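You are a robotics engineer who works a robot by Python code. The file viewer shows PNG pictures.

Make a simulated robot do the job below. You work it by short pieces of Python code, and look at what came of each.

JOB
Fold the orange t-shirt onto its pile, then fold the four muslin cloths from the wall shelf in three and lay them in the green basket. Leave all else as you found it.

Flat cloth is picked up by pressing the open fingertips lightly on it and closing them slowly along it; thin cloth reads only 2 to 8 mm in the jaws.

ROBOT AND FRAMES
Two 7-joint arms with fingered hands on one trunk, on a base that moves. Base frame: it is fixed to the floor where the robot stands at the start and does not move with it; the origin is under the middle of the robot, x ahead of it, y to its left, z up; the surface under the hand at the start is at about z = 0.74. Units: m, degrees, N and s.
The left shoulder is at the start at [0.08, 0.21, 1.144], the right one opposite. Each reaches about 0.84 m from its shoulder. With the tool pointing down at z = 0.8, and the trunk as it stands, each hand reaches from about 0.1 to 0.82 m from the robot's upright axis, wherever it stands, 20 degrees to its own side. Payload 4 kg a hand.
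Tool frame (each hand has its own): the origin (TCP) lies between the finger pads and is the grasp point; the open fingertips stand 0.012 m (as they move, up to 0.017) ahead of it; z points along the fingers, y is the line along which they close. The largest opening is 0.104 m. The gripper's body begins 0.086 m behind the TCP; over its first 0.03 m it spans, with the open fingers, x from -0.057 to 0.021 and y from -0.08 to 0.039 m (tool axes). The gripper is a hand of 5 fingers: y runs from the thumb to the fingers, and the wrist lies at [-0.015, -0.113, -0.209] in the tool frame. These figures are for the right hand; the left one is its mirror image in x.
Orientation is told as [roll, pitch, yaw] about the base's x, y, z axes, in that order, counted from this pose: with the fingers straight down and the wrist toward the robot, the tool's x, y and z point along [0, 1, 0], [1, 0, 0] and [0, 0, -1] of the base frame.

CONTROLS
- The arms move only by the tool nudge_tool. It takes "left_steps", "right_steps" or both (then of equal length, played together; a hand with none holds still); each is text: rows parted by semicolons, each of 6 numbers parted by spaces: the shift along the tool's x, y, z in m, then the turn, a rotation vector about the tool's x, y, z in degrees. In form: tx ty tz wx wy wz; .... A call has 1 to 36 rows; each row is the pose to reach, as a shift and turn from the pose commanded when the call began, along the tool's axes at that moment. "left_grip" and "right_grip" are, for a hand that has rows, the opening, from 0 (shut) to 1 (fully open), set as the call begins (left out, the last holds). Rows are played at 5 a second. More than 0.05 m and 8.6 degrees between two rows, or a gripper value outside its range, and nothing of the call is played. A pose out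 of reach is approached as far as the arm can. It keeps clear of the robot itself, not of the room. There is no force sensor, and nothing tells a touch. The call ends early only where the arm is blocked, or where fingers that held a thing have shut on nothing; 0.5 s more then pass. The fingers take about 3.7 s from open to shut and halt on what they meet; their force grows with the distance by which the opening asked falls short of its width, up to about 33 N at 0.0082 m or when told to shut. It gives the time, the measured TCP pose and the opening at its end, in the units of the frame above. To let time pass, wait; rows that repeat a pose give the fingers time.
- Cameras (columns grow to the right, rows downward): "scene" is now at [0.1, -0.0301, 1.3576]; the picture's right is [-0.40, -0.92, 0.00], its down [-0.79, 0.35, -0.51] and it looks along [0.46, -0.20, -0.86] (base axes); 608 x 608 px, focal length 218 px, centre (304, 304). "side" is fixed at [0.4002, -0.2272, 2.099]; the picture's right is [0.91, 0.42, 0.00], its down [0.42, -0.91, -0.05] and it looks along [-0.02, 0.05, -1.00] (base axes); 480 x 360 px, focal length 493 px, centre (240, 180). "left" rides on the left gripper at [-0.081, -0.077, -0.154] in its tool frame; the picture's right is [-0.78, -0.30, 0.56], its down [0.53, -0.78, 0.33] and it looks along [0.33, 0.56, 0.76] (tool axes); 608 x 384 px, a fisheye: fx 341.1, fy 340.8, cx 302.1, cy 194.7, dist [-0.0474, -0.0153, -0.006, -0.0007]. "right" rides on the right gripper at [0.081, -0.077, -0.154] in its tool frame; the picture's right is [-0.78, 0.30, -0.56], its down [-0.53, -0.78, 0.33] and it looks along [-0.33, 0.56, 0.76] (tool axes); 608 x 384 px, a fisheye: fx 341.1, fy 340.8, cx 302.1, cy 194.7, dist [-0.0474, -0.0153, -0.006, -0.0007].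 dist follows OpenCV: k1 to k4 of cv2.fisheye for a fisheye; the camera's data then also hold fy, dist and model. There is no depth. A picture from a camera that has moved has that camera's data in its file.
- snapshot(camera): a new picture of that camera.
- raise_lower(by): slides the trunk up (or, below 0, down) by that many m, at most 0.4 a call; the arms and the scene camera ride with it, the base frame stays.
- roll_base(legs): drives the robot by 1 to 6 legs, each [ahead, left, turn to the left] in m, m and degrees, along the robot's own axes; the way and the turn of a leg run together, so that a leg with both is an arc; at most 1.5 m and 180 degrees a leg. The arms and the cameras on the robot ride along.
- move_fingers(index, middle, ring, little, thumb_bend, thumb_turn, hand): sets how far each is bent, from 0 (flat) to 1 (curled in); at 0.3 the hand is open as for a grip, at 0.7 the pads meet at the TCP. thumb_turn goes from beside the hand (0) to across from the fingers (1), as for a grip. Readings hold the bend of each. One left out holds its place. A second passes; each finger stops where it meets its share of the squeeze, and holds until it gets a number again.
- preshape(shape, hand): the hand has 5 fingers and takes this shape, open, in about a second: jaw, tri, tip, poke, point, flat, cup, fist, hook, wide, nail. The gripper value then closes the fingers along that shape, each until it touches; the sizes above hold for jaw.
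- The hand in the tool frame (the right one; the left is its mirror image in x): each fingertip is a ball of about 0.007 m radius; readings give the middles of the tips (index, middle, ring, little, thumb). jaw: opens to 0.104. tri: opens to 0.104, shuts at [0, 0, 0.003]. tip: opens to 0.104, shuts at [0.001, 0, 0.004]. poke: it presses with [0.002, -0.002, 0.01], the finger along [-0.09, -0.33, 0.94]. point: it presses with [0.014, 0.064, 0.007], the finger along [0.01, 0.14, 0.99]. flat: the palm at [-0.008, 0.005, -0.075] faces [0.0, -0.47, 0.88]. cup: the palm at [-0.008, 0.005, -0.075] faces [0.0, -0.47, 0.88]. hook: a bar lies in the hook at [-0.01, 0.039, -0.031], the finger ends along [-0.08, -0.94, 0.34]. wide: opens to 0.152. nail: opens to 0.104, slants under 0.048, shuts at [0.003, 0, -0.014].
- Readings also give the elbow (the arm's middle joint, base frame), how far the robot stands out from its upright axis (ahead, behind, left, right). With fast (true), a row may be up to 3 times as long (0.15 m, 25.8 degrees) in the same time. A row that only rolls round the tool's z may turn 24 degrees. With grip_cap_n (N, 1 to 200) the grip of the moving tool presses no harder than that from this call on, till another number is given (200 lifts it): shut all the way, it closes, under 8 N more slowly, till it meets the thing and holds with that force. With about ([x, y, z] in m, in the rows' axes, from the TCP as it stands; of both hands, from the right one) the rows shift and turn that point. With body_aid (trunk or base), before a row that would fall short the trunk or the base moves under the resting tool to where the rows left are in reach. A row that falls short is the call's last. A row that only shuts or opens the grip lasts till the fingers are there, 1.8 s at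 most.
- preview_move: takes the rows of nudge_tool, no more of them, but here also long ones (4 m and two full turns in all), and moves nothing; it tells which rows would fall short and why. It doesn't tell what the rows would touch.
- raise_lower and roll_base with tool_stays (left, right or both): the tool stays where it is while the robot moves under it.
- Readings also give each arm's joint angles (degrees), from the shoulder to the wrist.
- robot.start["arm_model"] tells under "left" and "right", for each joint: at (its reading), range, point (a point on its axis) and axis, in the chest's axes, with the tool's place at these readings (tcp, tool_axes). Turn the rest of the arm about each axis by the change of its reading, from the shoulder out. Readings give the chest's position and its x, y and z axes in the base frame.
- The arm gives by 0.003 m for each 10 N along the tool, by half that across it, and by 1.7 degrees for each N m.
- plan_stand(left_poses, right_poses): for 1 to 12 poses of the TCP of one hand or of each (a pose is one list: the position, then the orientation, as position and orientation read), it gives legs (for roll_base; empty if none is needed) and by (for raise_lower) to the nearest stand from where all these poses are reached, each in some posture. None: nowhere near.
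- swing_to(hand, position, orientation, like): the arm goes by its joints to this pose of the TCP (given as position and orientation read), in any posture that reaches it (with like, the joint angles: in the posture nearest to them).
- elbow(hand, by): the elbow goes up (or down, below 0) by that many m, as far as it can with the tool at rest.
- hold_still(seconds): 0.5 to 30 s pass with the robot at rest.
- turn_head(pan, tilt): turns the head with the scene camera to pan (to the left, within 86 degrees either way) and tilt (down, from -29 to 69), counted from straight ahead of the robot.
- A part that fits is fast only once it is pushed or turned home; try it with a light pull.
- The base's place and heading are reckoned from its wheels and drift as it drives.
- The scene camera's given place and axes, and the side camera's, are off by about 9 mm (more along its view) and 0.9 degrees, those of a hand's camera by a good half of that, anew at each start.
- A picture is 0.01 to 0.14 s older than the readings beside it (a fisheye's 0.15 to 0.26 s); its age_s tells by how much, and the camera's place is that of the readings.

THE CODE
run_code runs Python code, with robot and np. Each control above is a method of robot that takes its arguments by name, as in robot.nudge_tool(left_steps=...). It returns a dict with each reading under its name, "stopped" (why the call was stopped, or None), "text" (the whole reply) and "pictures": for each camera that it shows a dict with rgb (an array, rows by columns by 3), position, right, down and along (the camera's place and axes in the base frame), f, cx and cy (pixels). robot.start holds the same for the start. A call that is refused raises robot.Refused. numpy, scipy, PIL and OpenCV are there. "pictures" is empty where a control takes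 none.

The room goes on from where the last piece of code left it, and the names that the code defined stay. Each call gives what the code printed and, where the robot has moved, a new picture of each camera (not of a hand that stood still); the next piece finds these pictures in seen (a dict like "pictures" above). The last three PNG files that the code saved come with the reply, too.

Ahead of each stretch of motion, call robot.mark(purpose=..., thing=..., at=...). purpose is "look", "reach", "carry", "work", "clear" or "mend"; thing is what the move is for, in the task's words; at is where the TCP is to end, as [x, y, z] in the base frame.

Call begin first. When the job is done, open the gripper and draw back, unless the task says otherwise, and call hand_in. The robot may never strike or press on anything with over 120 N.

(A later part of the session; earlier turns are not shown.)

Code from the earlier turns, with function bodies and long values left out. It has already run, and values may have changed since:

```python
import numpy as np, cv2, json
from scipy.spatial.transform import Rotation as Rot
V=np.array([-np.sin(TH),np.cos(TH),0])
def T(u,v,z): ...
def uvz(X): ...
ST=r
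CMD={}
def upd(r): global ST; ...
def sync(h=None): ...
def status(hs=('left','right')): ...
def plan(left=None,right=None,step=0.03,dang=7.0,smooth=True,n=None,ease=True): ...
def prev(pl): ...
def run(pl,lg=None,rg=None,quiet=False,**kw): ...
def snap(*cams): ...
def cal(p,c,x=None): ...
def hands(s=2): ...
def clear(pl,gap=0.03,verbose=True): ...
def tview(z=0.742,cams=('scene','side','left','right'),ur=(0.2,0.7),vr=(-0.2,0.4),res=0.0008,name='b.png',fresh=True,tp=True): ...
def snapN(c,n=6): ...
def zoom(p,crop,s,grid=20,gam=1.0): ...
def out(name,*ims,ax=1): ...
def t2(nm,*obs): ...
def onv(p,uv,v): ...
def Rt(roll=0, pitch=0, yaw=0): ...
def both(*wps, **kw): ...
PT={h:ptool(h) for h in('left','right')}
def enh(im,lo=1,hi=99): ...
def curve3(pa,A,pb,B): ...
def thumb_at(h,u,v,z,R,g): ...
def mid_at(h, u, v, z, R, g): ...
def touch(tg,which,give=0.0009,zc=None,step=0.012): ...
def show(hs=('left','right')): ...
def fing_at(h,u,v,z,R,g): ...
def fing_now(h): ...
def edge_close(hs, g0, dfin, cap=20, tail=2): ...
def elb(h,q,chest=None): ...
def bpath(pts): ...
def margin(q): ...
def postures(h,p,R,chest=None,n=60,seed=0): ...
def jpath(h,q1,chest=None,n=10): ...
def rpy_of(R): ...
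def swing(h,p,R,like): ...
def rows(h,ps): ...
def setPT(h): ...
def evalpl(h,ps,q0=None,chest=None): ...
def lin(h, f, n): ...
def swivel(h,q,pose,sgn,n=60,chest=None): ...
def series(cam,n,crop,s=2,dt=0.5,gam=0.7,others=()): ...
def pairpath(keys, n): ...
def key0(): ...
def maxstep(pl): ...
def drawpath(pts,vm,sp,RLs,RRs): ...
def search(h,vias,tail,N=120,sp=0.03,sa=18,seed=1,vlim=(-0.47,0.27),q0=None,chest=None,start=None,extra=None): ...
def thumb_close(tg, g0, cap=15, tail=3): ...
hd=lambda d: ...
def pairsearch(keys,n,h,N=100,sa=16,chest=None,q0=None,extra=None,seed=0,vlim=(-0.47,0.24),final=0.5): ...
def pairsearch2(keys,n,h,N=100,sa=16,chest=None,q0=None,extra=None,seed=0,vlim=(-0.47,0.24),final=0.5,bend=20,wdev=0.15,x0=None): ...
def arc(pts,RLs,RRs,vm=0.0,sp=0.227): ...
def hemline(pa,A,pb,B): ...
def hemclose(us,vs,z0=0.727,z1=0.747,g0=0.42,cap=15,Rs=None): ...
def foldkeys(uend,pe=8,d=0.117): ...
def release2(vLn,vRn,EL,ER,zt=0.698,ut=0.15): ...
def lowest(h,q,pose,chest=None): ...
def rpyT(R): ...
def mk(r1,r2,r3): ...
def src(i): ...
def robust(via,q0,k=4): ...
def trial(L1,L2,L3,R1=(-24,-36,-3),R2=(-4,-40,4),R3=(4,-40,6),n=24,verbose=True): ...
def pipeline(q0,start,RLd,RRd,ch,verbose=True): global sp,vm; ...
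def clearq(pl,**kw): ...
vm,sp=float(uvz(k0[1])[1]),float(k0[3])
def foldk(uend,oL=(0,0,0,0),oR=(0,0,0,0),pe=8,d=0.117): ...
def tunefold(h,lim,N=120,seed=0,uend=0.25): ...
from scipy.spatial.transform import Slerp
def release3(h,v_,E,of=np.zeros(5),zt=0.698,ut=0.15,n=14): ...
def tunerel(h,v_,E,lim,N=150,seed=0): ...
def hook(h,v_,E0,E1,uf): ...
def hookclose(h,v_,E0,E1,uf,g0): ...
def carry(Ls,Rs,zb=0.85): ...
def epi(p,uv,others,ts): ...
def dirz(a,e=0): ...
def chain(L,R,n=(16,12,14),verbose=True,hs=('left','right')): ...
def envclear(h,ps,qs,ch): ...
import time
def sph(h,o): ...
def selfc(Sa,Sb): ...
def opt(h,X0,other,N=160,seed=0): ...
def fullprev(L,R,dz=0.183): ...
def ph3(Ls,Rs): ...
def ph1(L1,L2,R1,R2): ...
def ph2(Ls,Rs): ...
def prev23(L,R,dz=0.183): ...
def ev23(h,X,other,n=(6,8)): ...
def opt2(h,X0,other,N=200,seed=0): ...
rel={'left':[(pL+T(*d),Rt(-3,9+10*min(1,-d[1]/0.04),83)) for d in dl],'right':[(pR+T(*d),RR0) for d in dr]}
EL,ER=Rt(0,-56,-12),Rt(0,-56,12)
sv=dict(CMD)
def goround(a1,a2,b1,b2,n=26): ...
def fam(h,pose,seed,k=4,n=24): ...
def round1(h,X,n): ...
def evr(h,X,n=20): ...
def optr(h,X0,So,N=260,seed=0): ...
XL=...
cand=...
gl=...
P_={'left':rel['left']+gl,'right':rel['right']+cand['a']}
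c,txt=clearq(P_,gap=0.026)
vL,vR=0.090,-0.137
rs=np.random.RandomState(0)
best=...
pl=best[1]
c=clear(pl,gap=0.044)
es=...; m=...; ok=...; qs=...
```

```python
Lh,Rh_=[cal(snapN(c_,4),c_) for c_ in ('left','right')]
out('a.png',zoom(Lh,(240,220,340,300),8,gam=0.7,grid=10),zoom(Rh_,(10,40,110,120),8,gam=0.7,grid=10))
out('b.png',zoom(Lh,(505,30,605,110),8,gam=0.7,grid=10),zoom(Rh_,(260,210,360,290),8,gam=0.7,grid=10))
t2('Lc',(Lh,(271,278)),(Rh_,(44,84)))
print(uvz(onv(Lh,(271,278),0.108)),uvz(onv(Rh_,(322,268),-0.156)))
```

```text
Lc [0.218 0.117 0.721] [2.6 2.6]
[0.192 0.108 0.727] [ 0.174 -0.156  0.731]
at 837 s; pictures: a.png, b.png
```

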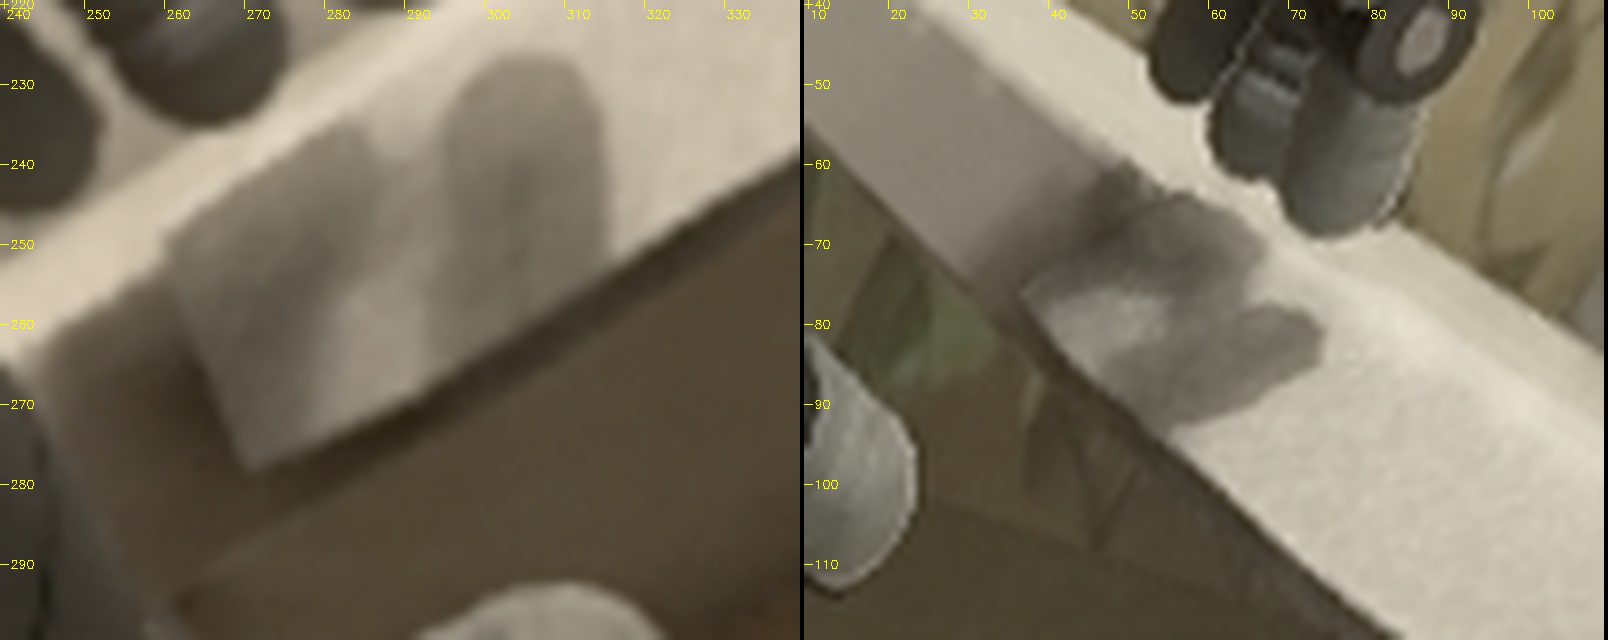

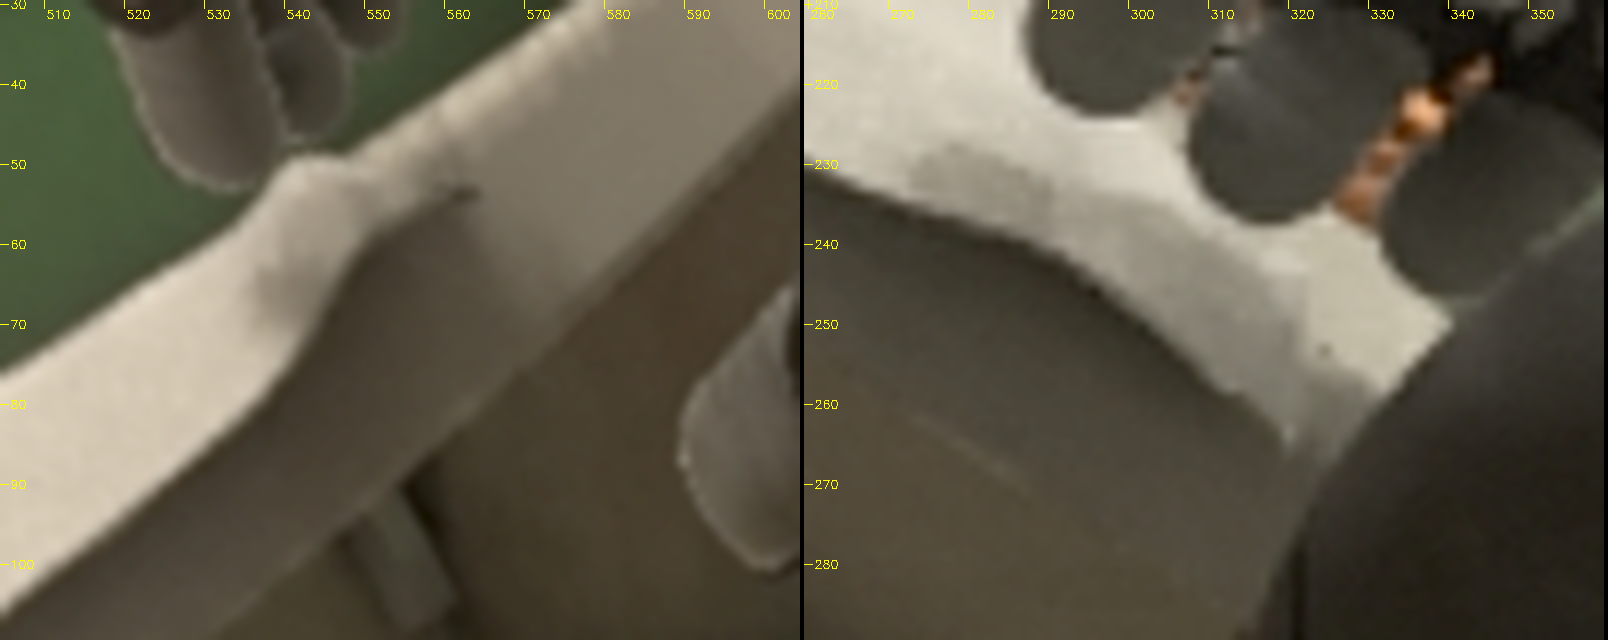

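```python
Lc_=t2('Lc',(Lh,(270.5,278.5)),(Rh_,(36.5,76.5)))
Rc_=t2('Rc',(Lh,(564,53.5)),(Rh_,(320,265)))
t2('Ledge',(Lh,(260,250)),(Rh_,(50,60)))
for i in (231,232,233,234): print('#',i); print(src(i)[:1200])
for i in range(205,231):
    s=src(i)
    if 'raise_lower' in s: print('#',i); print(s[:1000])
```

```text
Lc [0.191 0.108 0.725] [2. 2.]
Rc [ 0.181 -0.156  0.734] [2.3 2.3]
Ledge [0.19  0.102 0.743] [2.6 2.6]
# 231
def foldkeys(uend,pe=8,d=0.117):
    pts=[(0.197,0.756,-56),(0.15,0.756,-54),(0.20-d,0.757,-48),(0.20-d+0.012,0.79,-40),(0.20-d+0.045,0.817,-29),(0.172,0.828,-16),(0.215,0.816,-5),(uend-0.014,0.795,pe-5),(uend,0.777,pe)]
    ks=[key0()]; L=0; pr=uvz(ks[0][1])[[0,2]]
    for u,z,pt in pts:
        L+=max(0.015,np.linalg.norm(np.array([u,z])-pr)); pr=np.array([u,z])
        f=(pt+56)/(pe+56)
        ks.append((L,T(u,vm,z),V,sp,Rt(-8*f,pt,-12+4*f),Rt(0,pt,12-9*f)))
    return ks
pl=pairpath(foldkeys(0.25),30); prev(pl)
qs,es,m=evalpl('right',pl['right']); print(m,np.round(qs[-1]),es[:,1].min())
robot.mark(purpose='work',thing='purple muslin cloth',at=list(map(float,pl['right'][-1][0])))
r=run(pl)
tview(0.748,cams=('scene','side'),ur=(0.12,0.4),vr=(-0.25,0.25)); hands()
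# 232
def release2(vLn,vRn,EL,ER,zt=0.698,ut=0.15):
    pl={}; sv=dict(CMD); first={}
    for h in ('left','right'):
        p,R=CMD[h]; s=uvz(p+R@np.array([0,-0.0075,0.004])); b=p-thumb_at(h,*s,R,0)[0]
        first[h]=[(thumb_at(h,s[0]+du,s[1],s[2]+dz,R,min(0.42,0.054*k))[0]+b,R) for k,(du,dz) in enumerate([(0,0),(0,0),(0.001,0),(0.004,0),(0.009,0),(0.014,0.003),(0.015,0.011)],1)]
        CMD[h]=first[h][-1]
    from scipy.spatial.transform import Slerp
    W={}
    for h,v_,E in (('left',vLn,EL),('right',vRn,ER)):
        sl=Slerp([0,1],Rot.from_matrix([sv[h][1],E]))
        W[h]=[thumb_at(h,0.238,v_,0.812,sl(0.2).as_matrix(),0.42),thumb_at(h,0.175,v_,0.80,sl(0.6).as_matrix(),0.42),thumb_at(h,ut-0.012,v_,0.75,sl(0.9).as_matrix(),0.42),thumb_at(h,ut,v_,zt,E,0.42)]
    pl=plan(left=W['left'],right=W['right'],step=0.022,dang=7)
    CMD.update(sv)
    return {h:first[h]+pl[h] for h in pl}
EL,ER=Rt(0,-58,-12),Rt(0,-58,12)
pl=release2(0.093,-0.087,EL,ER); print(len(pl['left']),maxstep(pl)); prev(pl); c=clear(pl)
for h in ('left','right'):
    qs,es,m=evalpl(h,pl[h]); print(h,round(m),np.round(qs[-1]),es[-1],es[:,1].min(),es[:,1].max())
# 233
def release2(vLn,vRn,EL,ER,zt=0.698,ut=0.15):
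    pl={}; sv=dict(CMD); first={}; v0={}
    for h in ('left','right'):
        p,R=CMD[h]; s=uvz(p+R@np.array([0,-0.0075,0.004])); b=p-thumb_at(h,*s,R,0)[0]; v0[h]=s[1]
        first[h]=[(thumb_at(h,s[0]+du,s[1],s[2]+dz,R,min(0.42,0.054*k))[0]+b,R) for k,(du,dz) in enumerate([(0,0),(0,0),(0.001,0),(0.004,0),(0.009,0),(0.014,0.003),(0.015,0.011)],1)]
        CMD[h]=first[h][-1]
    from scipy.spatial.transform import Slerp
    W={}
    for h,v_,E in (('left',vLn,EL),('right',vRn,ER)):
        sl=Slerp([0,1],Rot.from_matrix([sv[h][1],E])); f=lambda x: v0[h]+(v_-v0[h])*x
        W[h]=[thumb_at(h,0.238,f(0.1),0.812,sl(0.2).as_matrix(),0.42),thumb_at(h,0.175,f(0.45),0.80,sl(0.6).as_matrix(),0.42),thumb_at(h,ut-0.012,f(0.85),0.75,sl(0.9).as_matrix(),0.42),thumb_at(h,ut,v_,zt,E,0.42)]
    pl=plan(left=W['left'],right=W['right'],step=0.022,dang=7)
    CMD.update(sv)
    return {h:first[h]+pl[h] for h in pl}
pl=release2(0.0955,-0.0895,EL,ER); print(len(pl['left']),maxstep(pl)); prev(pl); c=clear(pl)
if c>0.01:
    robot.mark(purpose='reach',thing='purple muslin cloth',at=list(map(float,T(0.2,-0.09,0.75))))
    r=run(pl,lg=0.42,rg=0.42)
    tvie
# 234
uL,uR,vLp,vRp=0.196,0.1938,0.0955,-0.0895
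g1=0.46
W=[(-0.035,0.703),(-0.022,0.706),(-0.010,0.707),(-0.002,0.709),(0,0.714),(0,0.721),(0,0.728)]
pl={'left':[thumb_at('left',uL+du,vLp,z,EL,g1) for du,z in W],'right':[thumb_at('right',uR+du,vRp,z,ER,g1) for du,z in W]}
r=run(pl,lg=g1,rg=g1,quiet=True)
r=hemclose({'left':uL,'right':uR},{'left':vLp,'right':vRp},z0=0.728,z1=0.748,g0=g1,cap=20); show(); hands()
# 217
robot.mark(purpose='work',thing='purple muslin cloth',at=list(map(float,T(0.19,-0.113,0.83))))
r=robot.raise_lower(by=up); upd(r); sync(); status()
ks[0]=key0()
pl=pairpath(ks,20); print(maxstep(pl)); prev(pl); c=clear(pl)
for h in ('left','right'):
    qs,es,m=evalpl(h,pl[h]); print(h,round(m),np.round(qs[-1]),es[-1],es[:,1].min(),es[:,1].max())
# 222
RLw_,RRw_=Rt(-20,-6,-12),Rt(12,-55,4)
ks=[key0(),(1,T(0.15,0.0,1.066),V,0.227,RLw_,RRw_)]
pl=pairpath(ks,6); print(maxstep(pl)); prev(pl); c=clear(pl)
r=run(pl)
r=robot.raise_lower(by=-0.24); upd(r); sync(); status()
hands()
at 837 s; pictures: none, as the robot has not moved
```

```python
uL,uR,vLp,vRp=0.1968,0.1935,0.089,-0.137
W=[(-0.027,0.704),(-0.014,0.704),(-0.004,0.7045),(0.001,0.707),(0,0.713),(0,0.720),(0,0.727)]
plH={'left':[thumb_at('left',uL+du,vLp,z,EL,0.42) for du,z in W],'right':[thumb_at('right',uR+du,vRp,z,ER,0.42) for du,z in W]}
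if prev(plH):
    r=run(plH,quiet=True); show()
    L_,R_=snap('left','right'); out('a.png',zoom(L_,(200,180,400,340),4,gam=0.7),zoom(R_,(190,180,390,340),4,gam=0.7))
```

```text
preview 7 rows: every row is in reach
left gap 0.0434 zerr -0.0003 [[0.23, 0.0759, 0.7752], [0.2321, 0.0919, 0.7745], [0.2349, 0.1093, 0.7755], [0.2273, 0.1265, 0.7857], [0.1971, 0.0888, 0.7265]]
right gap 0.0436 zerr 0.0003 [[0.2248, -0.1231, 0.7753], [0.2287, -0.1399, 0.7747], [0.229, -0.1567, 0.7775], [0.2233, -0.1727, 0.7862], [0.1931, -0.1371, 0.7265]]
at 839 s; pictures: scene, right, left, side, a.png
```

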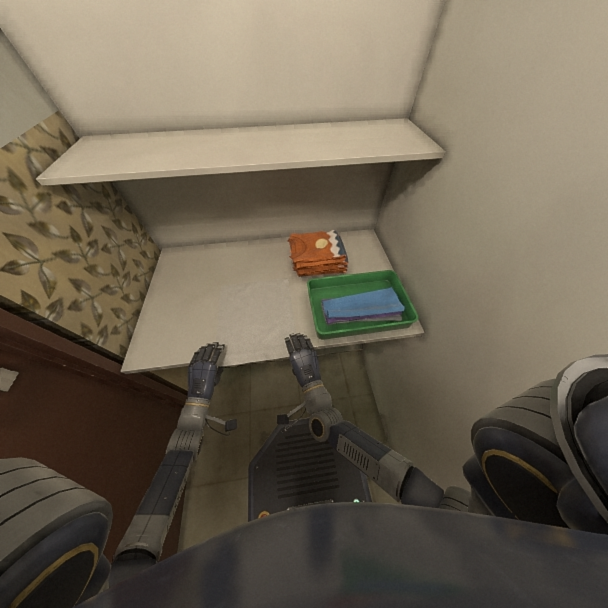

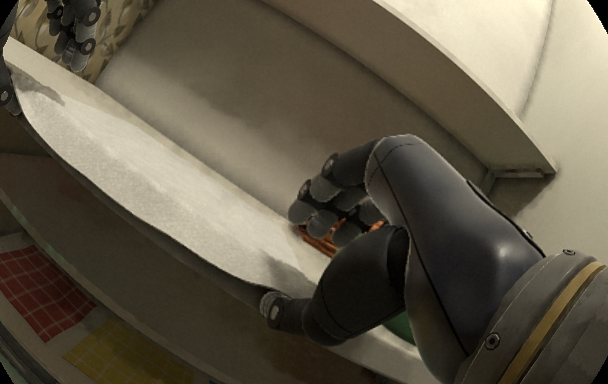

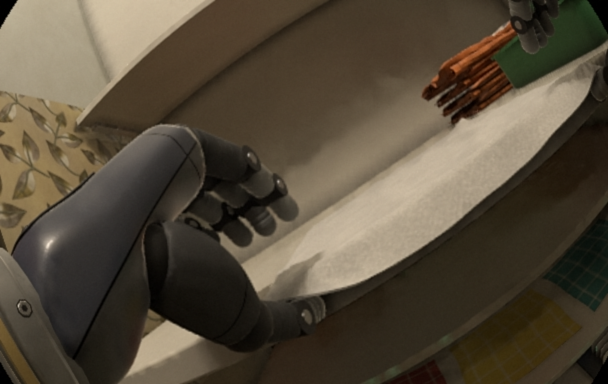

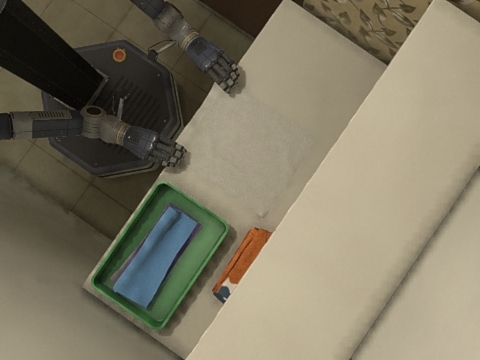

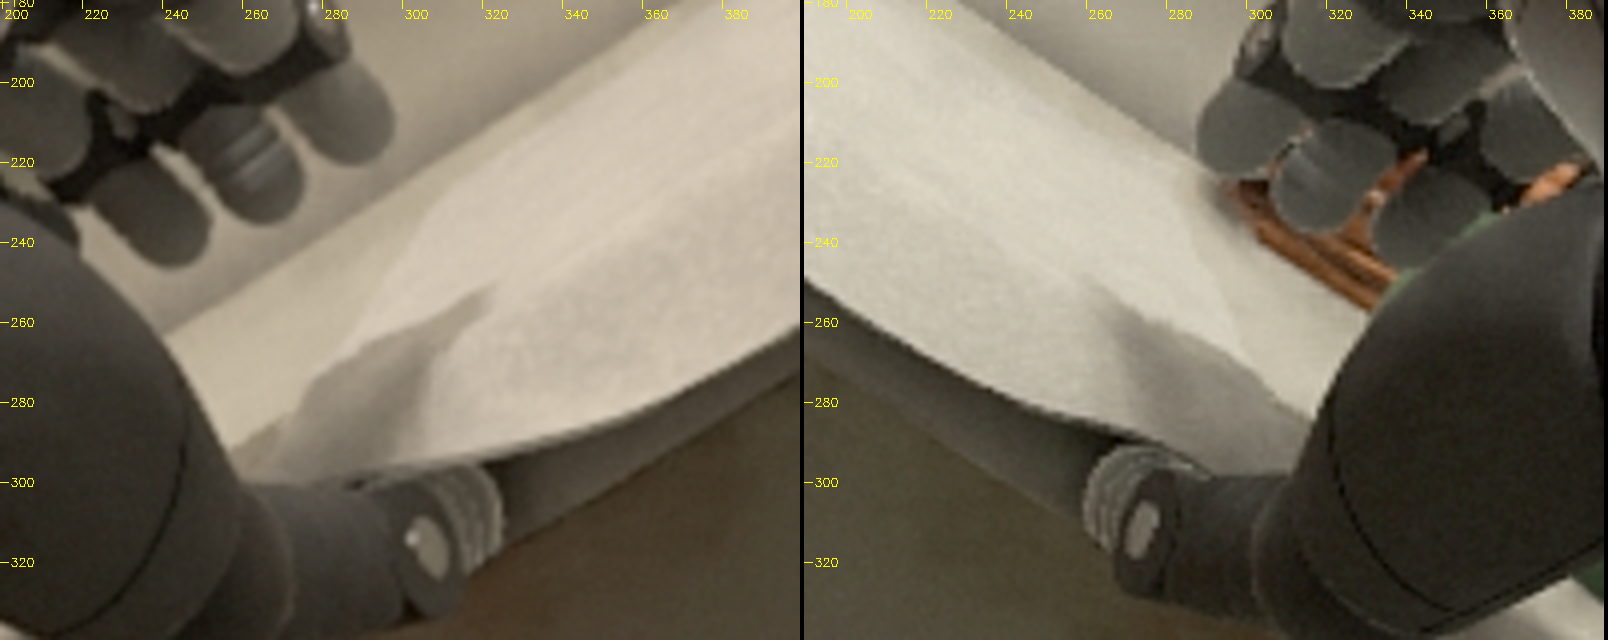

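```python
r=hemclose({'left':uL,'right':uR},{'left':vLp,'right':vRp}); show(); hands()
setPT('left'); setPT('right'); k0=key0(); print(uvz(k0[1]),k0[3])
def pipe2(RLh,RRh,RLd,RRd,RL1,RR1,vmid=-0.005,verbose=True,hs=('left','right')):
    global vm,sp
    sv=dict(CMD); q={h:ST[h+'_joint angles'] for h in hs}; res={h:[] for h in q}; PL={}
    def step(nm,pl):
        PL[nm]=pl
        for h in pl:
            if h in q:
                qs,es,m=evalpl(h,pl[h],q[h]); dq=np.abs(np.diff(np.array([q[h]]+list(qs)),axis=0)).max(); q[h]=qs[-1]
                res[h].append((nm,round(m),np.round(qs[-1]).astype(int).tolist(),float(es[:,1].min().round(2)),float(es[:,1].max().round(2)),int(np.abs(np.array(qs)[:,5]).min()),int(dq)))
            CMD[h]=pl[h][-1]
    try:
        step('lift',pairpath([key0(),(0.5,T(0.18,(vmid+uvz(k0[1])[1])/2,0.79),V,0.226,*[Slerp([0,1],Rot.from_matrix([CMD[h][1],R_]))(0.5).as_matrix() for h,R_ in (('left',RLh),('right',RRh))]),(1,T(0.145,vmid,0.825),V,0.227,RLh,RRh)],6))
        step('draw',pairpath([key0(),(0.5,T(0.30,vmid,0.812),V,0.227,*[Slerp([0,1],Rot.from_matrix([a_,b_]))(0.5).as_matrix() for a_,b_ in ((RLh,RLd),(RRh,RRd))]),(1,T(0.4655,vmid,0.803),V,0.227,RLd,RRd)],16))
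        step('fold1',pairpath(arc([(0.44,0.819),(0.402,0.829),(0.362,0.82),(0.333,0.799),(0.313,0.775)],RL1,RR1,vm=vmid),12))
        step('back',plan(left=[thumb_at('left',0.19,vmid+0.117,0.785,Rt(-4,-47,-15),0.42),thumb_at('left',0.155,vmid+0.114,0.745,EL,0.42),thumb_at('left',0.16,vmid+0.112,0.704,EL,0.42),thumb_at('left',0.197,vmid+0.112,0.747,EL,0)],
            right=[thumb_at('right',0.19,vmid-0.116,0.785,Rt(2,-50,11),0.42),thumb_at('right',0.155,vmid-0.114,0.745,ER,0.42),thumb_at('right',0.16,vmid-0.112,0.704,ER,0.42),thumb_at('right',0.194,vmid-0.112,0.747,ER,0)],step=0.022))
        vm,sp=vmid,0.225
        step('fold2',pairpath(foldkeys(0.24,13),26))
    finally: CMD.update(sv)
    if verbose:
        for h in res:
            print(h)
            for r_ in res[h]: print('  ',r_)
    return q,res,PL
_=pipe2(Rt(-4,-52,-15),Rt(3,-48,10),Rt(-12,-40,-18),Rt(5,-42,7),Rt(-12,-30,-20),Rt(6,-38,9),vmid=0.0)
```

```text
left gap 0.0 zerr 0.0000 [[0.203, 0.0789, 0.7538], [0.2071, 0.0965, 0.7524], [0.2078, 0.114, 0.7544], [0.2012, 0.131, 0.7619], [0.1982, 0.0883, 0.7414]]
right gap 0.0 zerr 0.0010 [[0.2002, -0.1289, 0.7554], [0.2035, -0.1458, 0.7539], [0.203, -0.1643, 0.7561], [0.1969, -0.1803, 0.7644], [0.1949, -0.1361, 0.7479]]
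[ 0.2   -0.024  0.749] 0.22475752705331076
left
   ('lift', 12, [-32, -54, 28, 101, -5, 40, 28], 0.16, 0.21, 38, 4)
   ('draw', -17, [-124, -53, 83, 53, 4, 24, 61], 0.21, 0.3, 19, 7)
   ('fold1', -15, [-96, -57, 59, 83, -1, 14, 62], 0.29, 0.34, 12, 4)
   ('back', 11, [-25, -32, 26, 79, -11, 46, 22], 0.14, 0.33, 12, 10)
   ('fold2', -13, [-115, -79, 58, 98, 60, -37, 45], 0.14, 0.37, 5, 11)
right
   ('lift', 30, [-5, -36, -36, 100, 48, 32, -60], -0.38, -0.37, 32, 4)
   ('draw', -23, [130, -27, -138, 58, 71, 3, -85], -0.36, -0.23, 1, 23)
   ('fold1', -12, [65, -26, -70, 83, 63, -4, -84], -0.23, -0.15, 3, 20)
   ('back', 41, [-10, -18, -34, 73, 41, 48, -42], -0.38, -0.25, 0, 15)
   ('fold2', -39, [131, -104, -17, 87, -13, 0, -122], -0.39, -0.04, 0, 18)
at 842 s; pictures: scene, right, left, side, a.png
```

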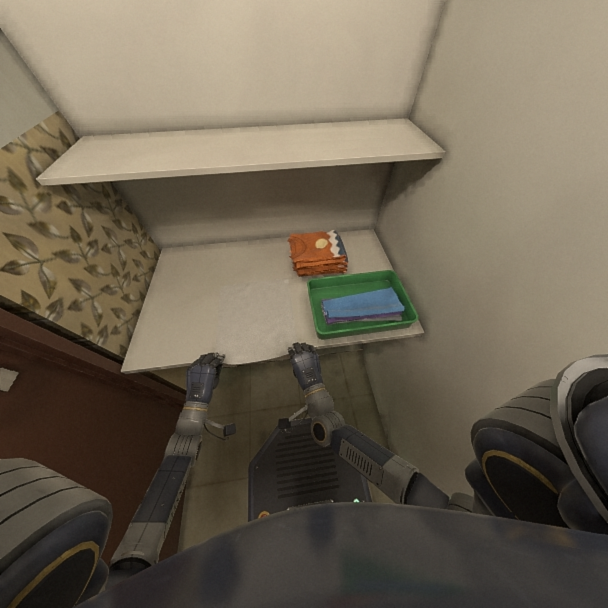

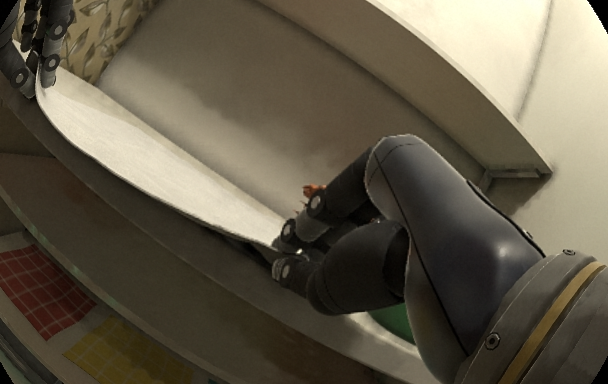

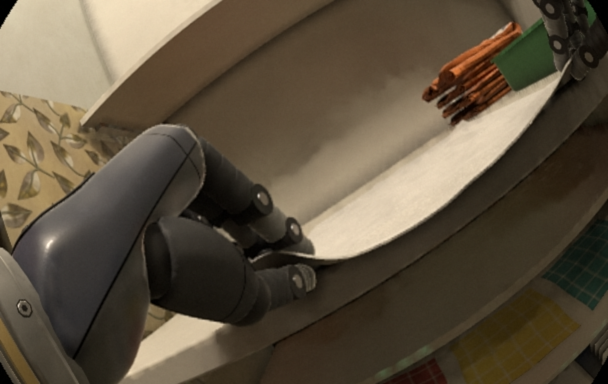

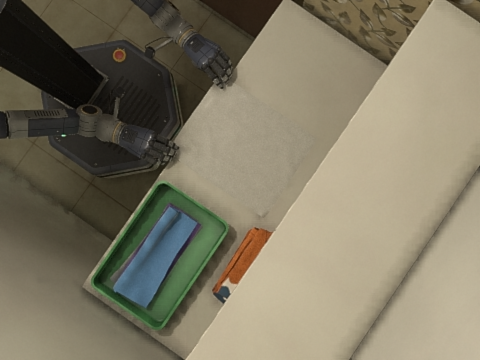

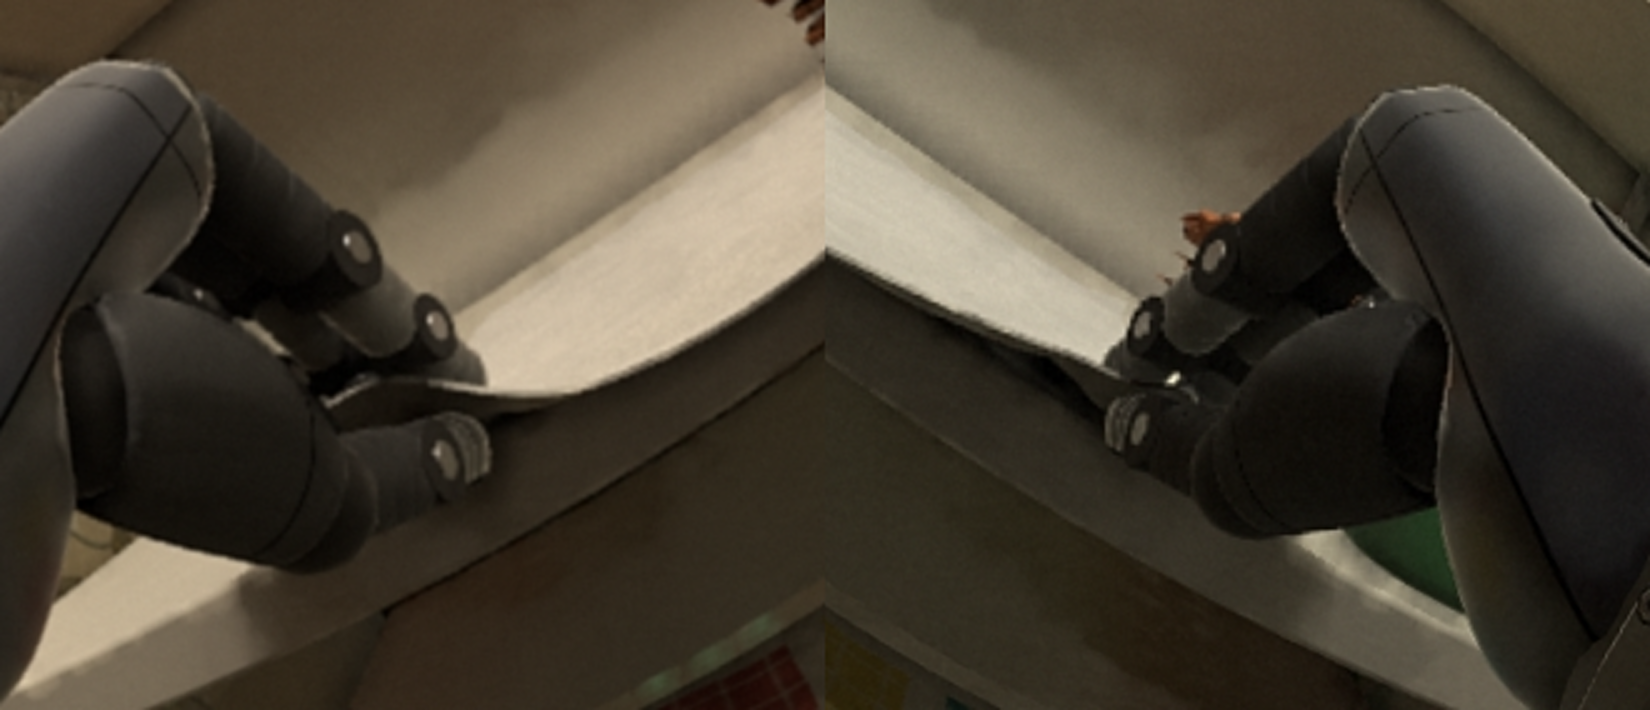

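```python
VM=-0.005
def mid(a_,b_): return Slerp([0,1],Rot.from_matrix([a_,b_]))(0.5).as_matrix()
def chain3(L,R,n=(5,12,8),back=True):
    sv=dict(CMD); PL=[]
    L=[Rt(*x) for x in L]; R=[Rt(*x) for x in R]
    def add(pl):
        PL.append(pl)
        for h in pl: CMD[h]=pl[h][-1]
    try:
        k=key0()
        add(pairpath([k,(0.5,T(0.182,(VM+uvz(k[1])[1])/2,0.79),V,0.226,mid(k[4],L[0]),mid(k[5],R[0])),(1,T(0.145,VM,0.825),V,0.227,L[0],R[0])],n[0]))
        add(pairpath([key0(),(0.5,T(0.30,VM,0.812),V,0.227,L[1],R[1]),(1,T(0.4655,VM,0.803),V,0.227,L[2],R[2])],n[1]))
        add(pairpath(arc([(0.44,0.819),(0.402,0.829),(0.362,0.82),(0.333,0.799),(0.313,0.775)],L[3],R[3],vm=VM),n[2]))
        if back: add(plan(left=[thumb_at('left',0.19,VM+0.117,0.785,L[4],0.42),thumb_at('left',0.155,VM+0.114,0.745,EL,0.42),thumb_at('left',0.16,VM+0.112,0.704,EL,0.42),thumb_at('left',0.197,VM+0.112,0.747,EL,0)],
            right=[thumb_at('right',0.19,VM-0.116,0.785,R[4],0.42),thumb_at('right',0.155,VM-0.114,0.745,ER,0.42),thumb_at('right',0.16,VM-0.112,0.704,ER,0.42),thumb_at('right',0.194,VM-0.112,0.747,ER,0)],n=9))
    finally: CMD.update(sv)
    return PL
NL=np.array([(0,-45,-12),(0,-45,-12),(-4,-42,-12),(-4,-34,-12),(-2,-47,-13)],float); NR=np.array([(0,-45,10),(0,-45,8),(3,-42,7),(3,-36,8),(2,-50,11)],float)
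def ev3(h,L,R,**kw):
    PL=chain3(L,R,**kw); ps=[p for pl in PL for p in pl[h]]
    qs,es,m=evalpl(h,ps); return np.array([ST[h+'_joint angles']]+list(qs)),es,m,np.cumsum([len(pl[h]) for pl in PL])
def opt3(h,X0,N=240,seed=0):
    rs=np.random.RandomState(seed); cur=np.array(X0,float); cb=-1e9; NOM=NL if h=='left' else NR; lim=(0.0,0.2) if h=='left' else (-0.44,-0.29)
    for i in range(N):
        sc=11 if i<N*0.4 else 6 if i<N*0.75 else 3
        X=cur+np.round(rs.randn(5,3)*sc*(rs.rand(5,1)<0.55))*(i>0)
        X[:,1]=np.clip(X[:,1],[-62,-60,-58,-48,-60],[-5,-15,-20,-22,-30]); X[:,0]=np.clip(X[:,0],-18,18); X[:,2]=np.clip(X[:,2],-26,26)
        Q,es,m,ix=ev3(h,*((X,NR) if h=='left' else (NL,X))); dq=np.abs(np.diff(Q,axis=0)).max()
        viol=max(0,lim[0]-es[:,1].min())+max(0,es[:,1].max()-lim[1])
        c=min(m,20)-400*viol-0.8*max(0,dq-14)-0.06*np.abs(X-NOM).sum()-0.05*np.abs(np.diff(X,axis=0)).sum()
        if c>cb: cb=c; cur=X; info=(round(m),round(dq),es[:,1].min().round(2),es[:,1].max().round(2),[np.round(Q[j]).astype(int).tolist() for j in ix])
    print(h,round(cb,1),cur.astype(int).tolist(),info); return cur
t0=time.time()
XL3=opt3('left',NL); print(time.time()-t0)
XR3=opt3('right',NR)
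```

```text
left 5.8 [[1, -59, -8], [15, -35, -8], [4, -34, -8], [7, -43, -25], [5, -45, -12]] (18, 14, np.float64(0.03), np.float64(0.15), [[-16, -48, 17, 98, -1, 45, 13], [-10, 19, 28, 72, 38, -27, -54], [-5, -8, 29, 85, 92, -43, -102], [14, -25, 15, 79, 131, -56, -137]])
38.53368353843689
right 15.9 [[-8, -46, 9], [2, -49, 8], [3, -48, 9], [2, -43, 8], [5, -50, 7]] (30, 11, np.float64(-0.38), np.float64(-0.33), [[6, -36, -48, 97, 54, 42, -78], [6, 29, -58, 55, 96, 30, -63], [21, -4, -57, 80, 84, 26, -81], [-10, -18, -32, 74, 39, 48, -41]])
at 842 s; pictures: none, as the robot has not moved
```

```python
for h in ('left','right'):
    Q,es,m,ix=ev3(h,XL3,XR3,n=(7,20,14)); print(h,round(m),es[:,1].min().round(2),es[:,1].max().round(2),[np.round(Q[j]).astype(int).tolist() for j in ix])
PL=chain3(XL3,XR3,n=(8,20,14)); print(maxstep(PL[0]),clearq(PL[0],gap=0),ST['trunk travel left (down, up)'])
if prev(PL[0]):
    robot.mark(purpose='work',thing='white muslin cloth',at=[round(float(x),3) for x in T(0.145,VM-0.113,1.075)])
    ok=run(PL[0]); hands()
```

```text
left 18 0.03 0.15 [[-16, -48, 17, 98, -1, 45, 13], [-8, 19, 24, 72, 38, -26, -53], [-1, -8, 26, 85, 92, -43, -102], [16, -25, 14, 79, 130, -57, -136]]
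right 30 -0.38 -0.33 [[6, -36, -48, 97, 53, 42, -77], [6, 29, -56, 55, 95, 30, -63], [18, -4, -55, 80, 85, 27, -81], [-11, -18, -32, 74, 40, 48, -41]]
[(np.float64(0.014), np.float64(0.8)), (np.float64(0.014), np.float64(2.2))] (0.043, "{'basket': (0.043, 'right', 'hand', 0), 'self': (0.042, 'cam', 'cam', 7)}") [-0.572, 0.268]
preview 8 rows: every row is in reach
t 844.5 stopped None chest z 1.1972
left pos [0.161 0.082 0.833] err mm [ 1.1 -1.4  0.2] rpy [0.5, -59.0, -17.3] gap 0.0 elbow uvz [-0.338  0.136  1.013] q [-15.5, -48.5, 16.4, 98.4, -1.4, 45.2, 13.1]
right pos [ 0.121 -0.14   0.829] err mm [-1.4  0.4  0.4] rpy [-7.7, -45.6, -0.8] gap 0.0 elbow uvz [-0.303 -0.336  0.966] q [6.3, -37.1, -48.0, 97.6, 53.1, 41.4, -77.4]
at 845 s; pictures: scene, right, left, side, a.png
```

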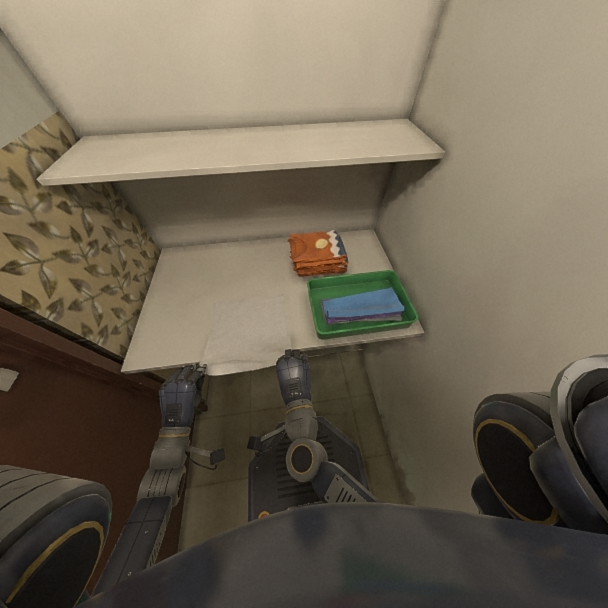

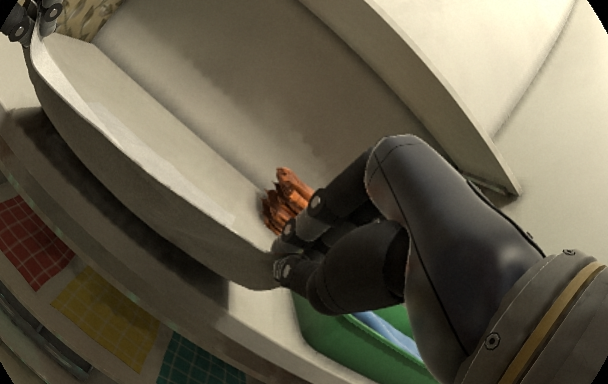

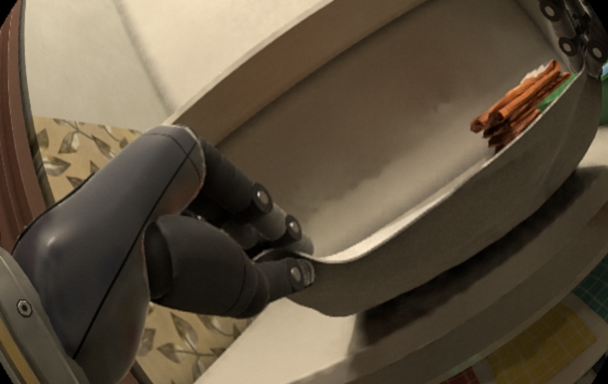

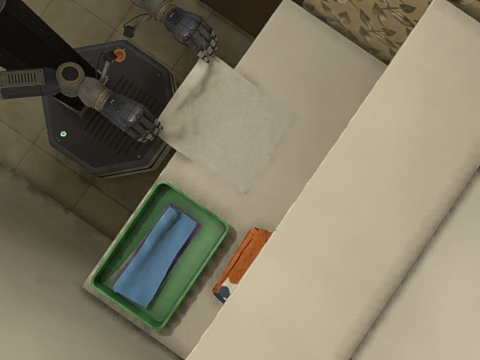

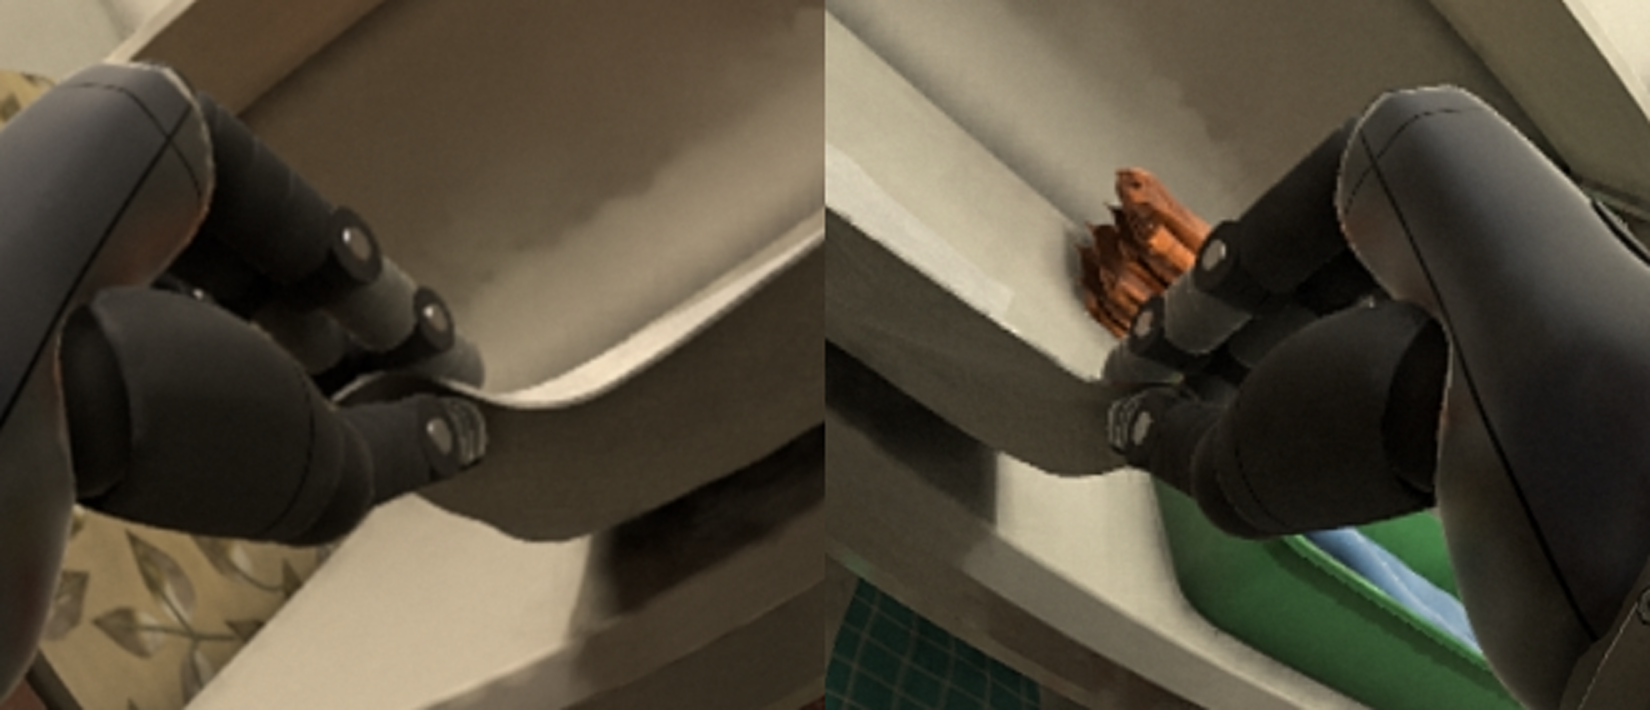

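```python
r=robot.raise_lower(by=0.245); upd(r); sync(); status()
La,Ra,Sn,Dn=[cal(snap(c_)[0],c_) for c_ in ('left','right','scene','side')]
out('a.png',zoom(Sn,(150,330,340,420),6,gam=0.9,grid=10)); out('b.png',zoom(Dn,(120,10,260,170),5,gam=0.9,grid=10))
```

```text
t 848.1 stopped None chest z 1.4426
left pos [0.161 0.082 1.077] err mm [0. 0. 0.] rpy [0.5, -59.0, -17.3] gap 0.0 elbow uvz [-0.338  0.133  1.257] q [-14.7, -48.2, 16.3, 98.1, -2.6, 45.4, 13.8]
right pos [ 0.122 -0.141  1.073] err mm [0. 0. 0.] rpy [-7.8, -45.7, -0.7] gap 0.0 elbow uvz [-0.302 -0.336  1.211] q [6.3, -36.9, -47.9, 97.4, 52.9, 41.3, -77.1]
at 849 s; pictures: scene, right, left, side, a.png, b.png
```

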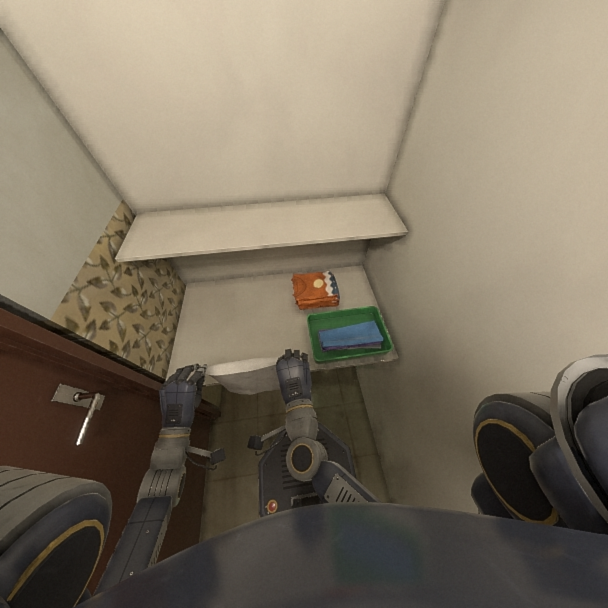

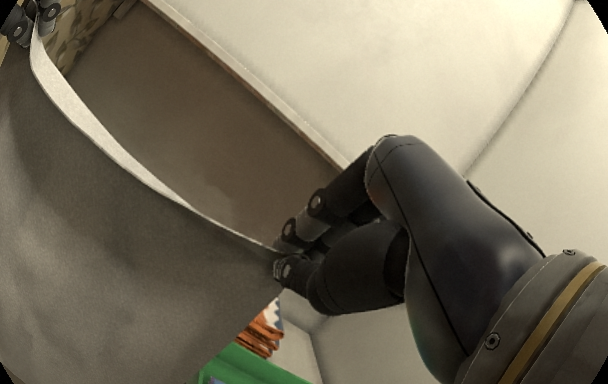

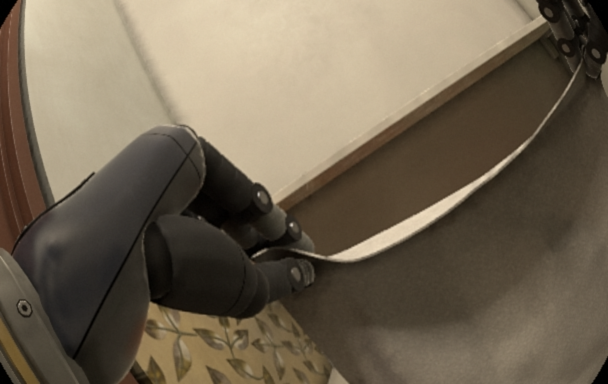

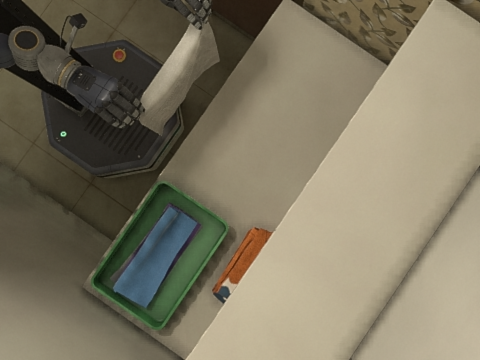

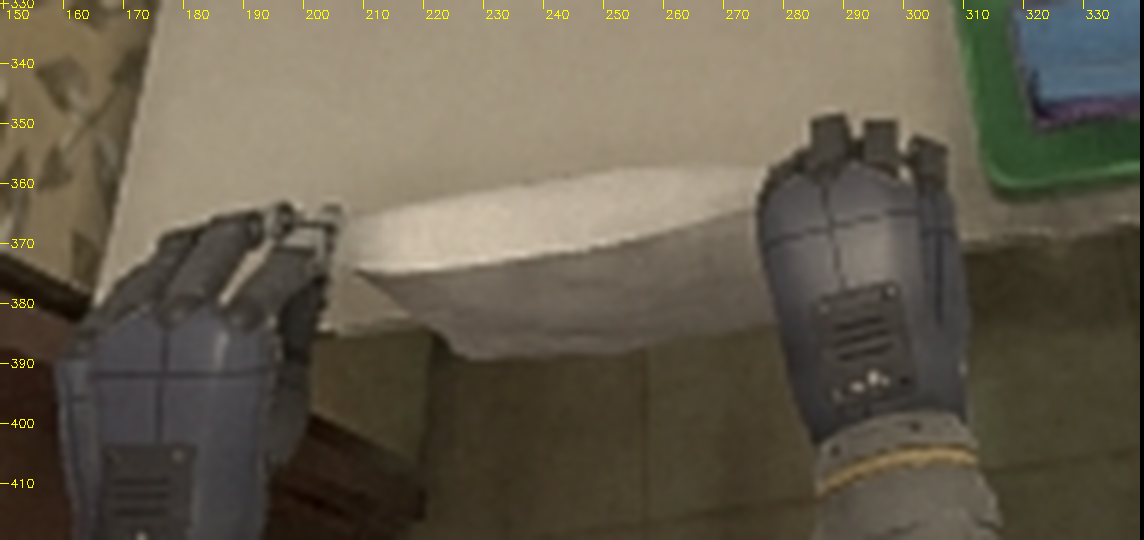

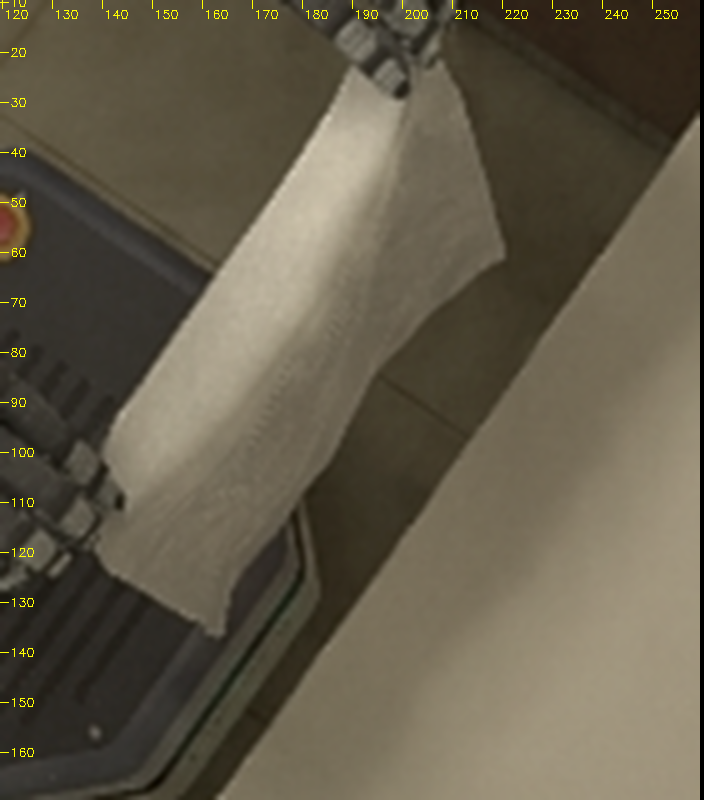

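```python
r=robot.raise_lower(by=-0.245); upd(r); sync(); status()
setPT('left'); setPT('right'); k=key0(); print(uvz(k[1]),k[3],PT)
L_=[Rt(*x) for x in XL3]; R_=[Rt(*x) for x in XR3]
pl=pairpath([k,(0.5,T(0.30,VM,0.812),V,0.227,L_[1],R_[1]),(1,T(0.455,VM,0.803),V,0.227,L_[2],R_[2])],20)
print(maxstep(pl)); c=clear(pl,gap=0); good=True
for h in ('left','right'):
    qs,es,m=evalpl(h,pl[h]); print(h,round(m),np.round(qs[-1]),es[:,1].min().round(3),es[:,1].max().round(3)); good&=(es[:,1].max()<0.26 and es[:,1].min()>-0.46 and m>8)
if prev(pl) and c>0.012 and good:
    run(pl)
    tview(0.743,cams=('scene','side'),ur=(0.12,0.55),vr=(-0.22,0.2),res=0.0005)
```

```text
t 854.5 stopped None chest z 1.1968
left pos [0.16  0.082 0.833] err mm [0. 0. 0.] rpy [0.5, -59.0, -17.3] gap 0.0 elbow uvz [-0.338  0.133  1.012] q [-14.6, -48.4, 16.4, 98.5, -2.7, 45.2, 14.0]
right pos [ 0.121 -0.14   0.83 ] err mm [0. 0. 0.] rpy [-7.7, -45.7, -0.8] gap 0.0 elbow uvz [-0.303 -0.336  0.966] q [6.3, -37.1, -48.0, 97.7, 53.1, 41.3, -77.5]
[ 0.145 -0.005  0.826] 0.2279570269070423 {'left': array([ 0.001, -0.004,  0.004]), 'right': array([-0.001, -0.003,  0.003])}
[(np.float64(0.019), np.float64(3.5)), (np.float64(0.019), np.float64(1.2))]
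left end q [ -9.  17.  26.  74.  38. -26. -53.] joint margin 19 (j2,row 0)
right end q [  7.  27. -57.  58.  96.  30. -65.] joint margin 30 (j2,row 0)
{'basket': (0.024, 'right', 'wrist', 19), 'self': (0.024, 'cam', 'cam', 7)}
left 19 [ -9.  17.  26.  74.  38. -26. -53.] 0.057 0.132
right 30 [  7.  27. -57.  58.  96.  30. -65.] -0.378 -0.327
preview 20 rows: every row is in reach
t 859.7 stopped None chest z 1.197
left pos [0.468 0.029 0.808] err mm [ 1.   0.3 -0.4] rpy [4.4, -34.0, -17.7] gap 0.0 elbow uvz [-0.046  0.06   0.904] q [-7.8, 15.9, 23.2, 74.7, 37.5, -25.6, -50.8]
right pos [ 0.43  -0.193  0.808] err mm [ 1.9 -0.2  0.4] rpy [2.5, -48.2, -0.5] gap 0.0 elbow uvz [ 0.009 -0.374  0.923] q [6.4, 26.3, -55.9, 58.3, 95.1, 30.3, -66.0]
at 860 s; pictures: scene, right, left, side, b.png
```

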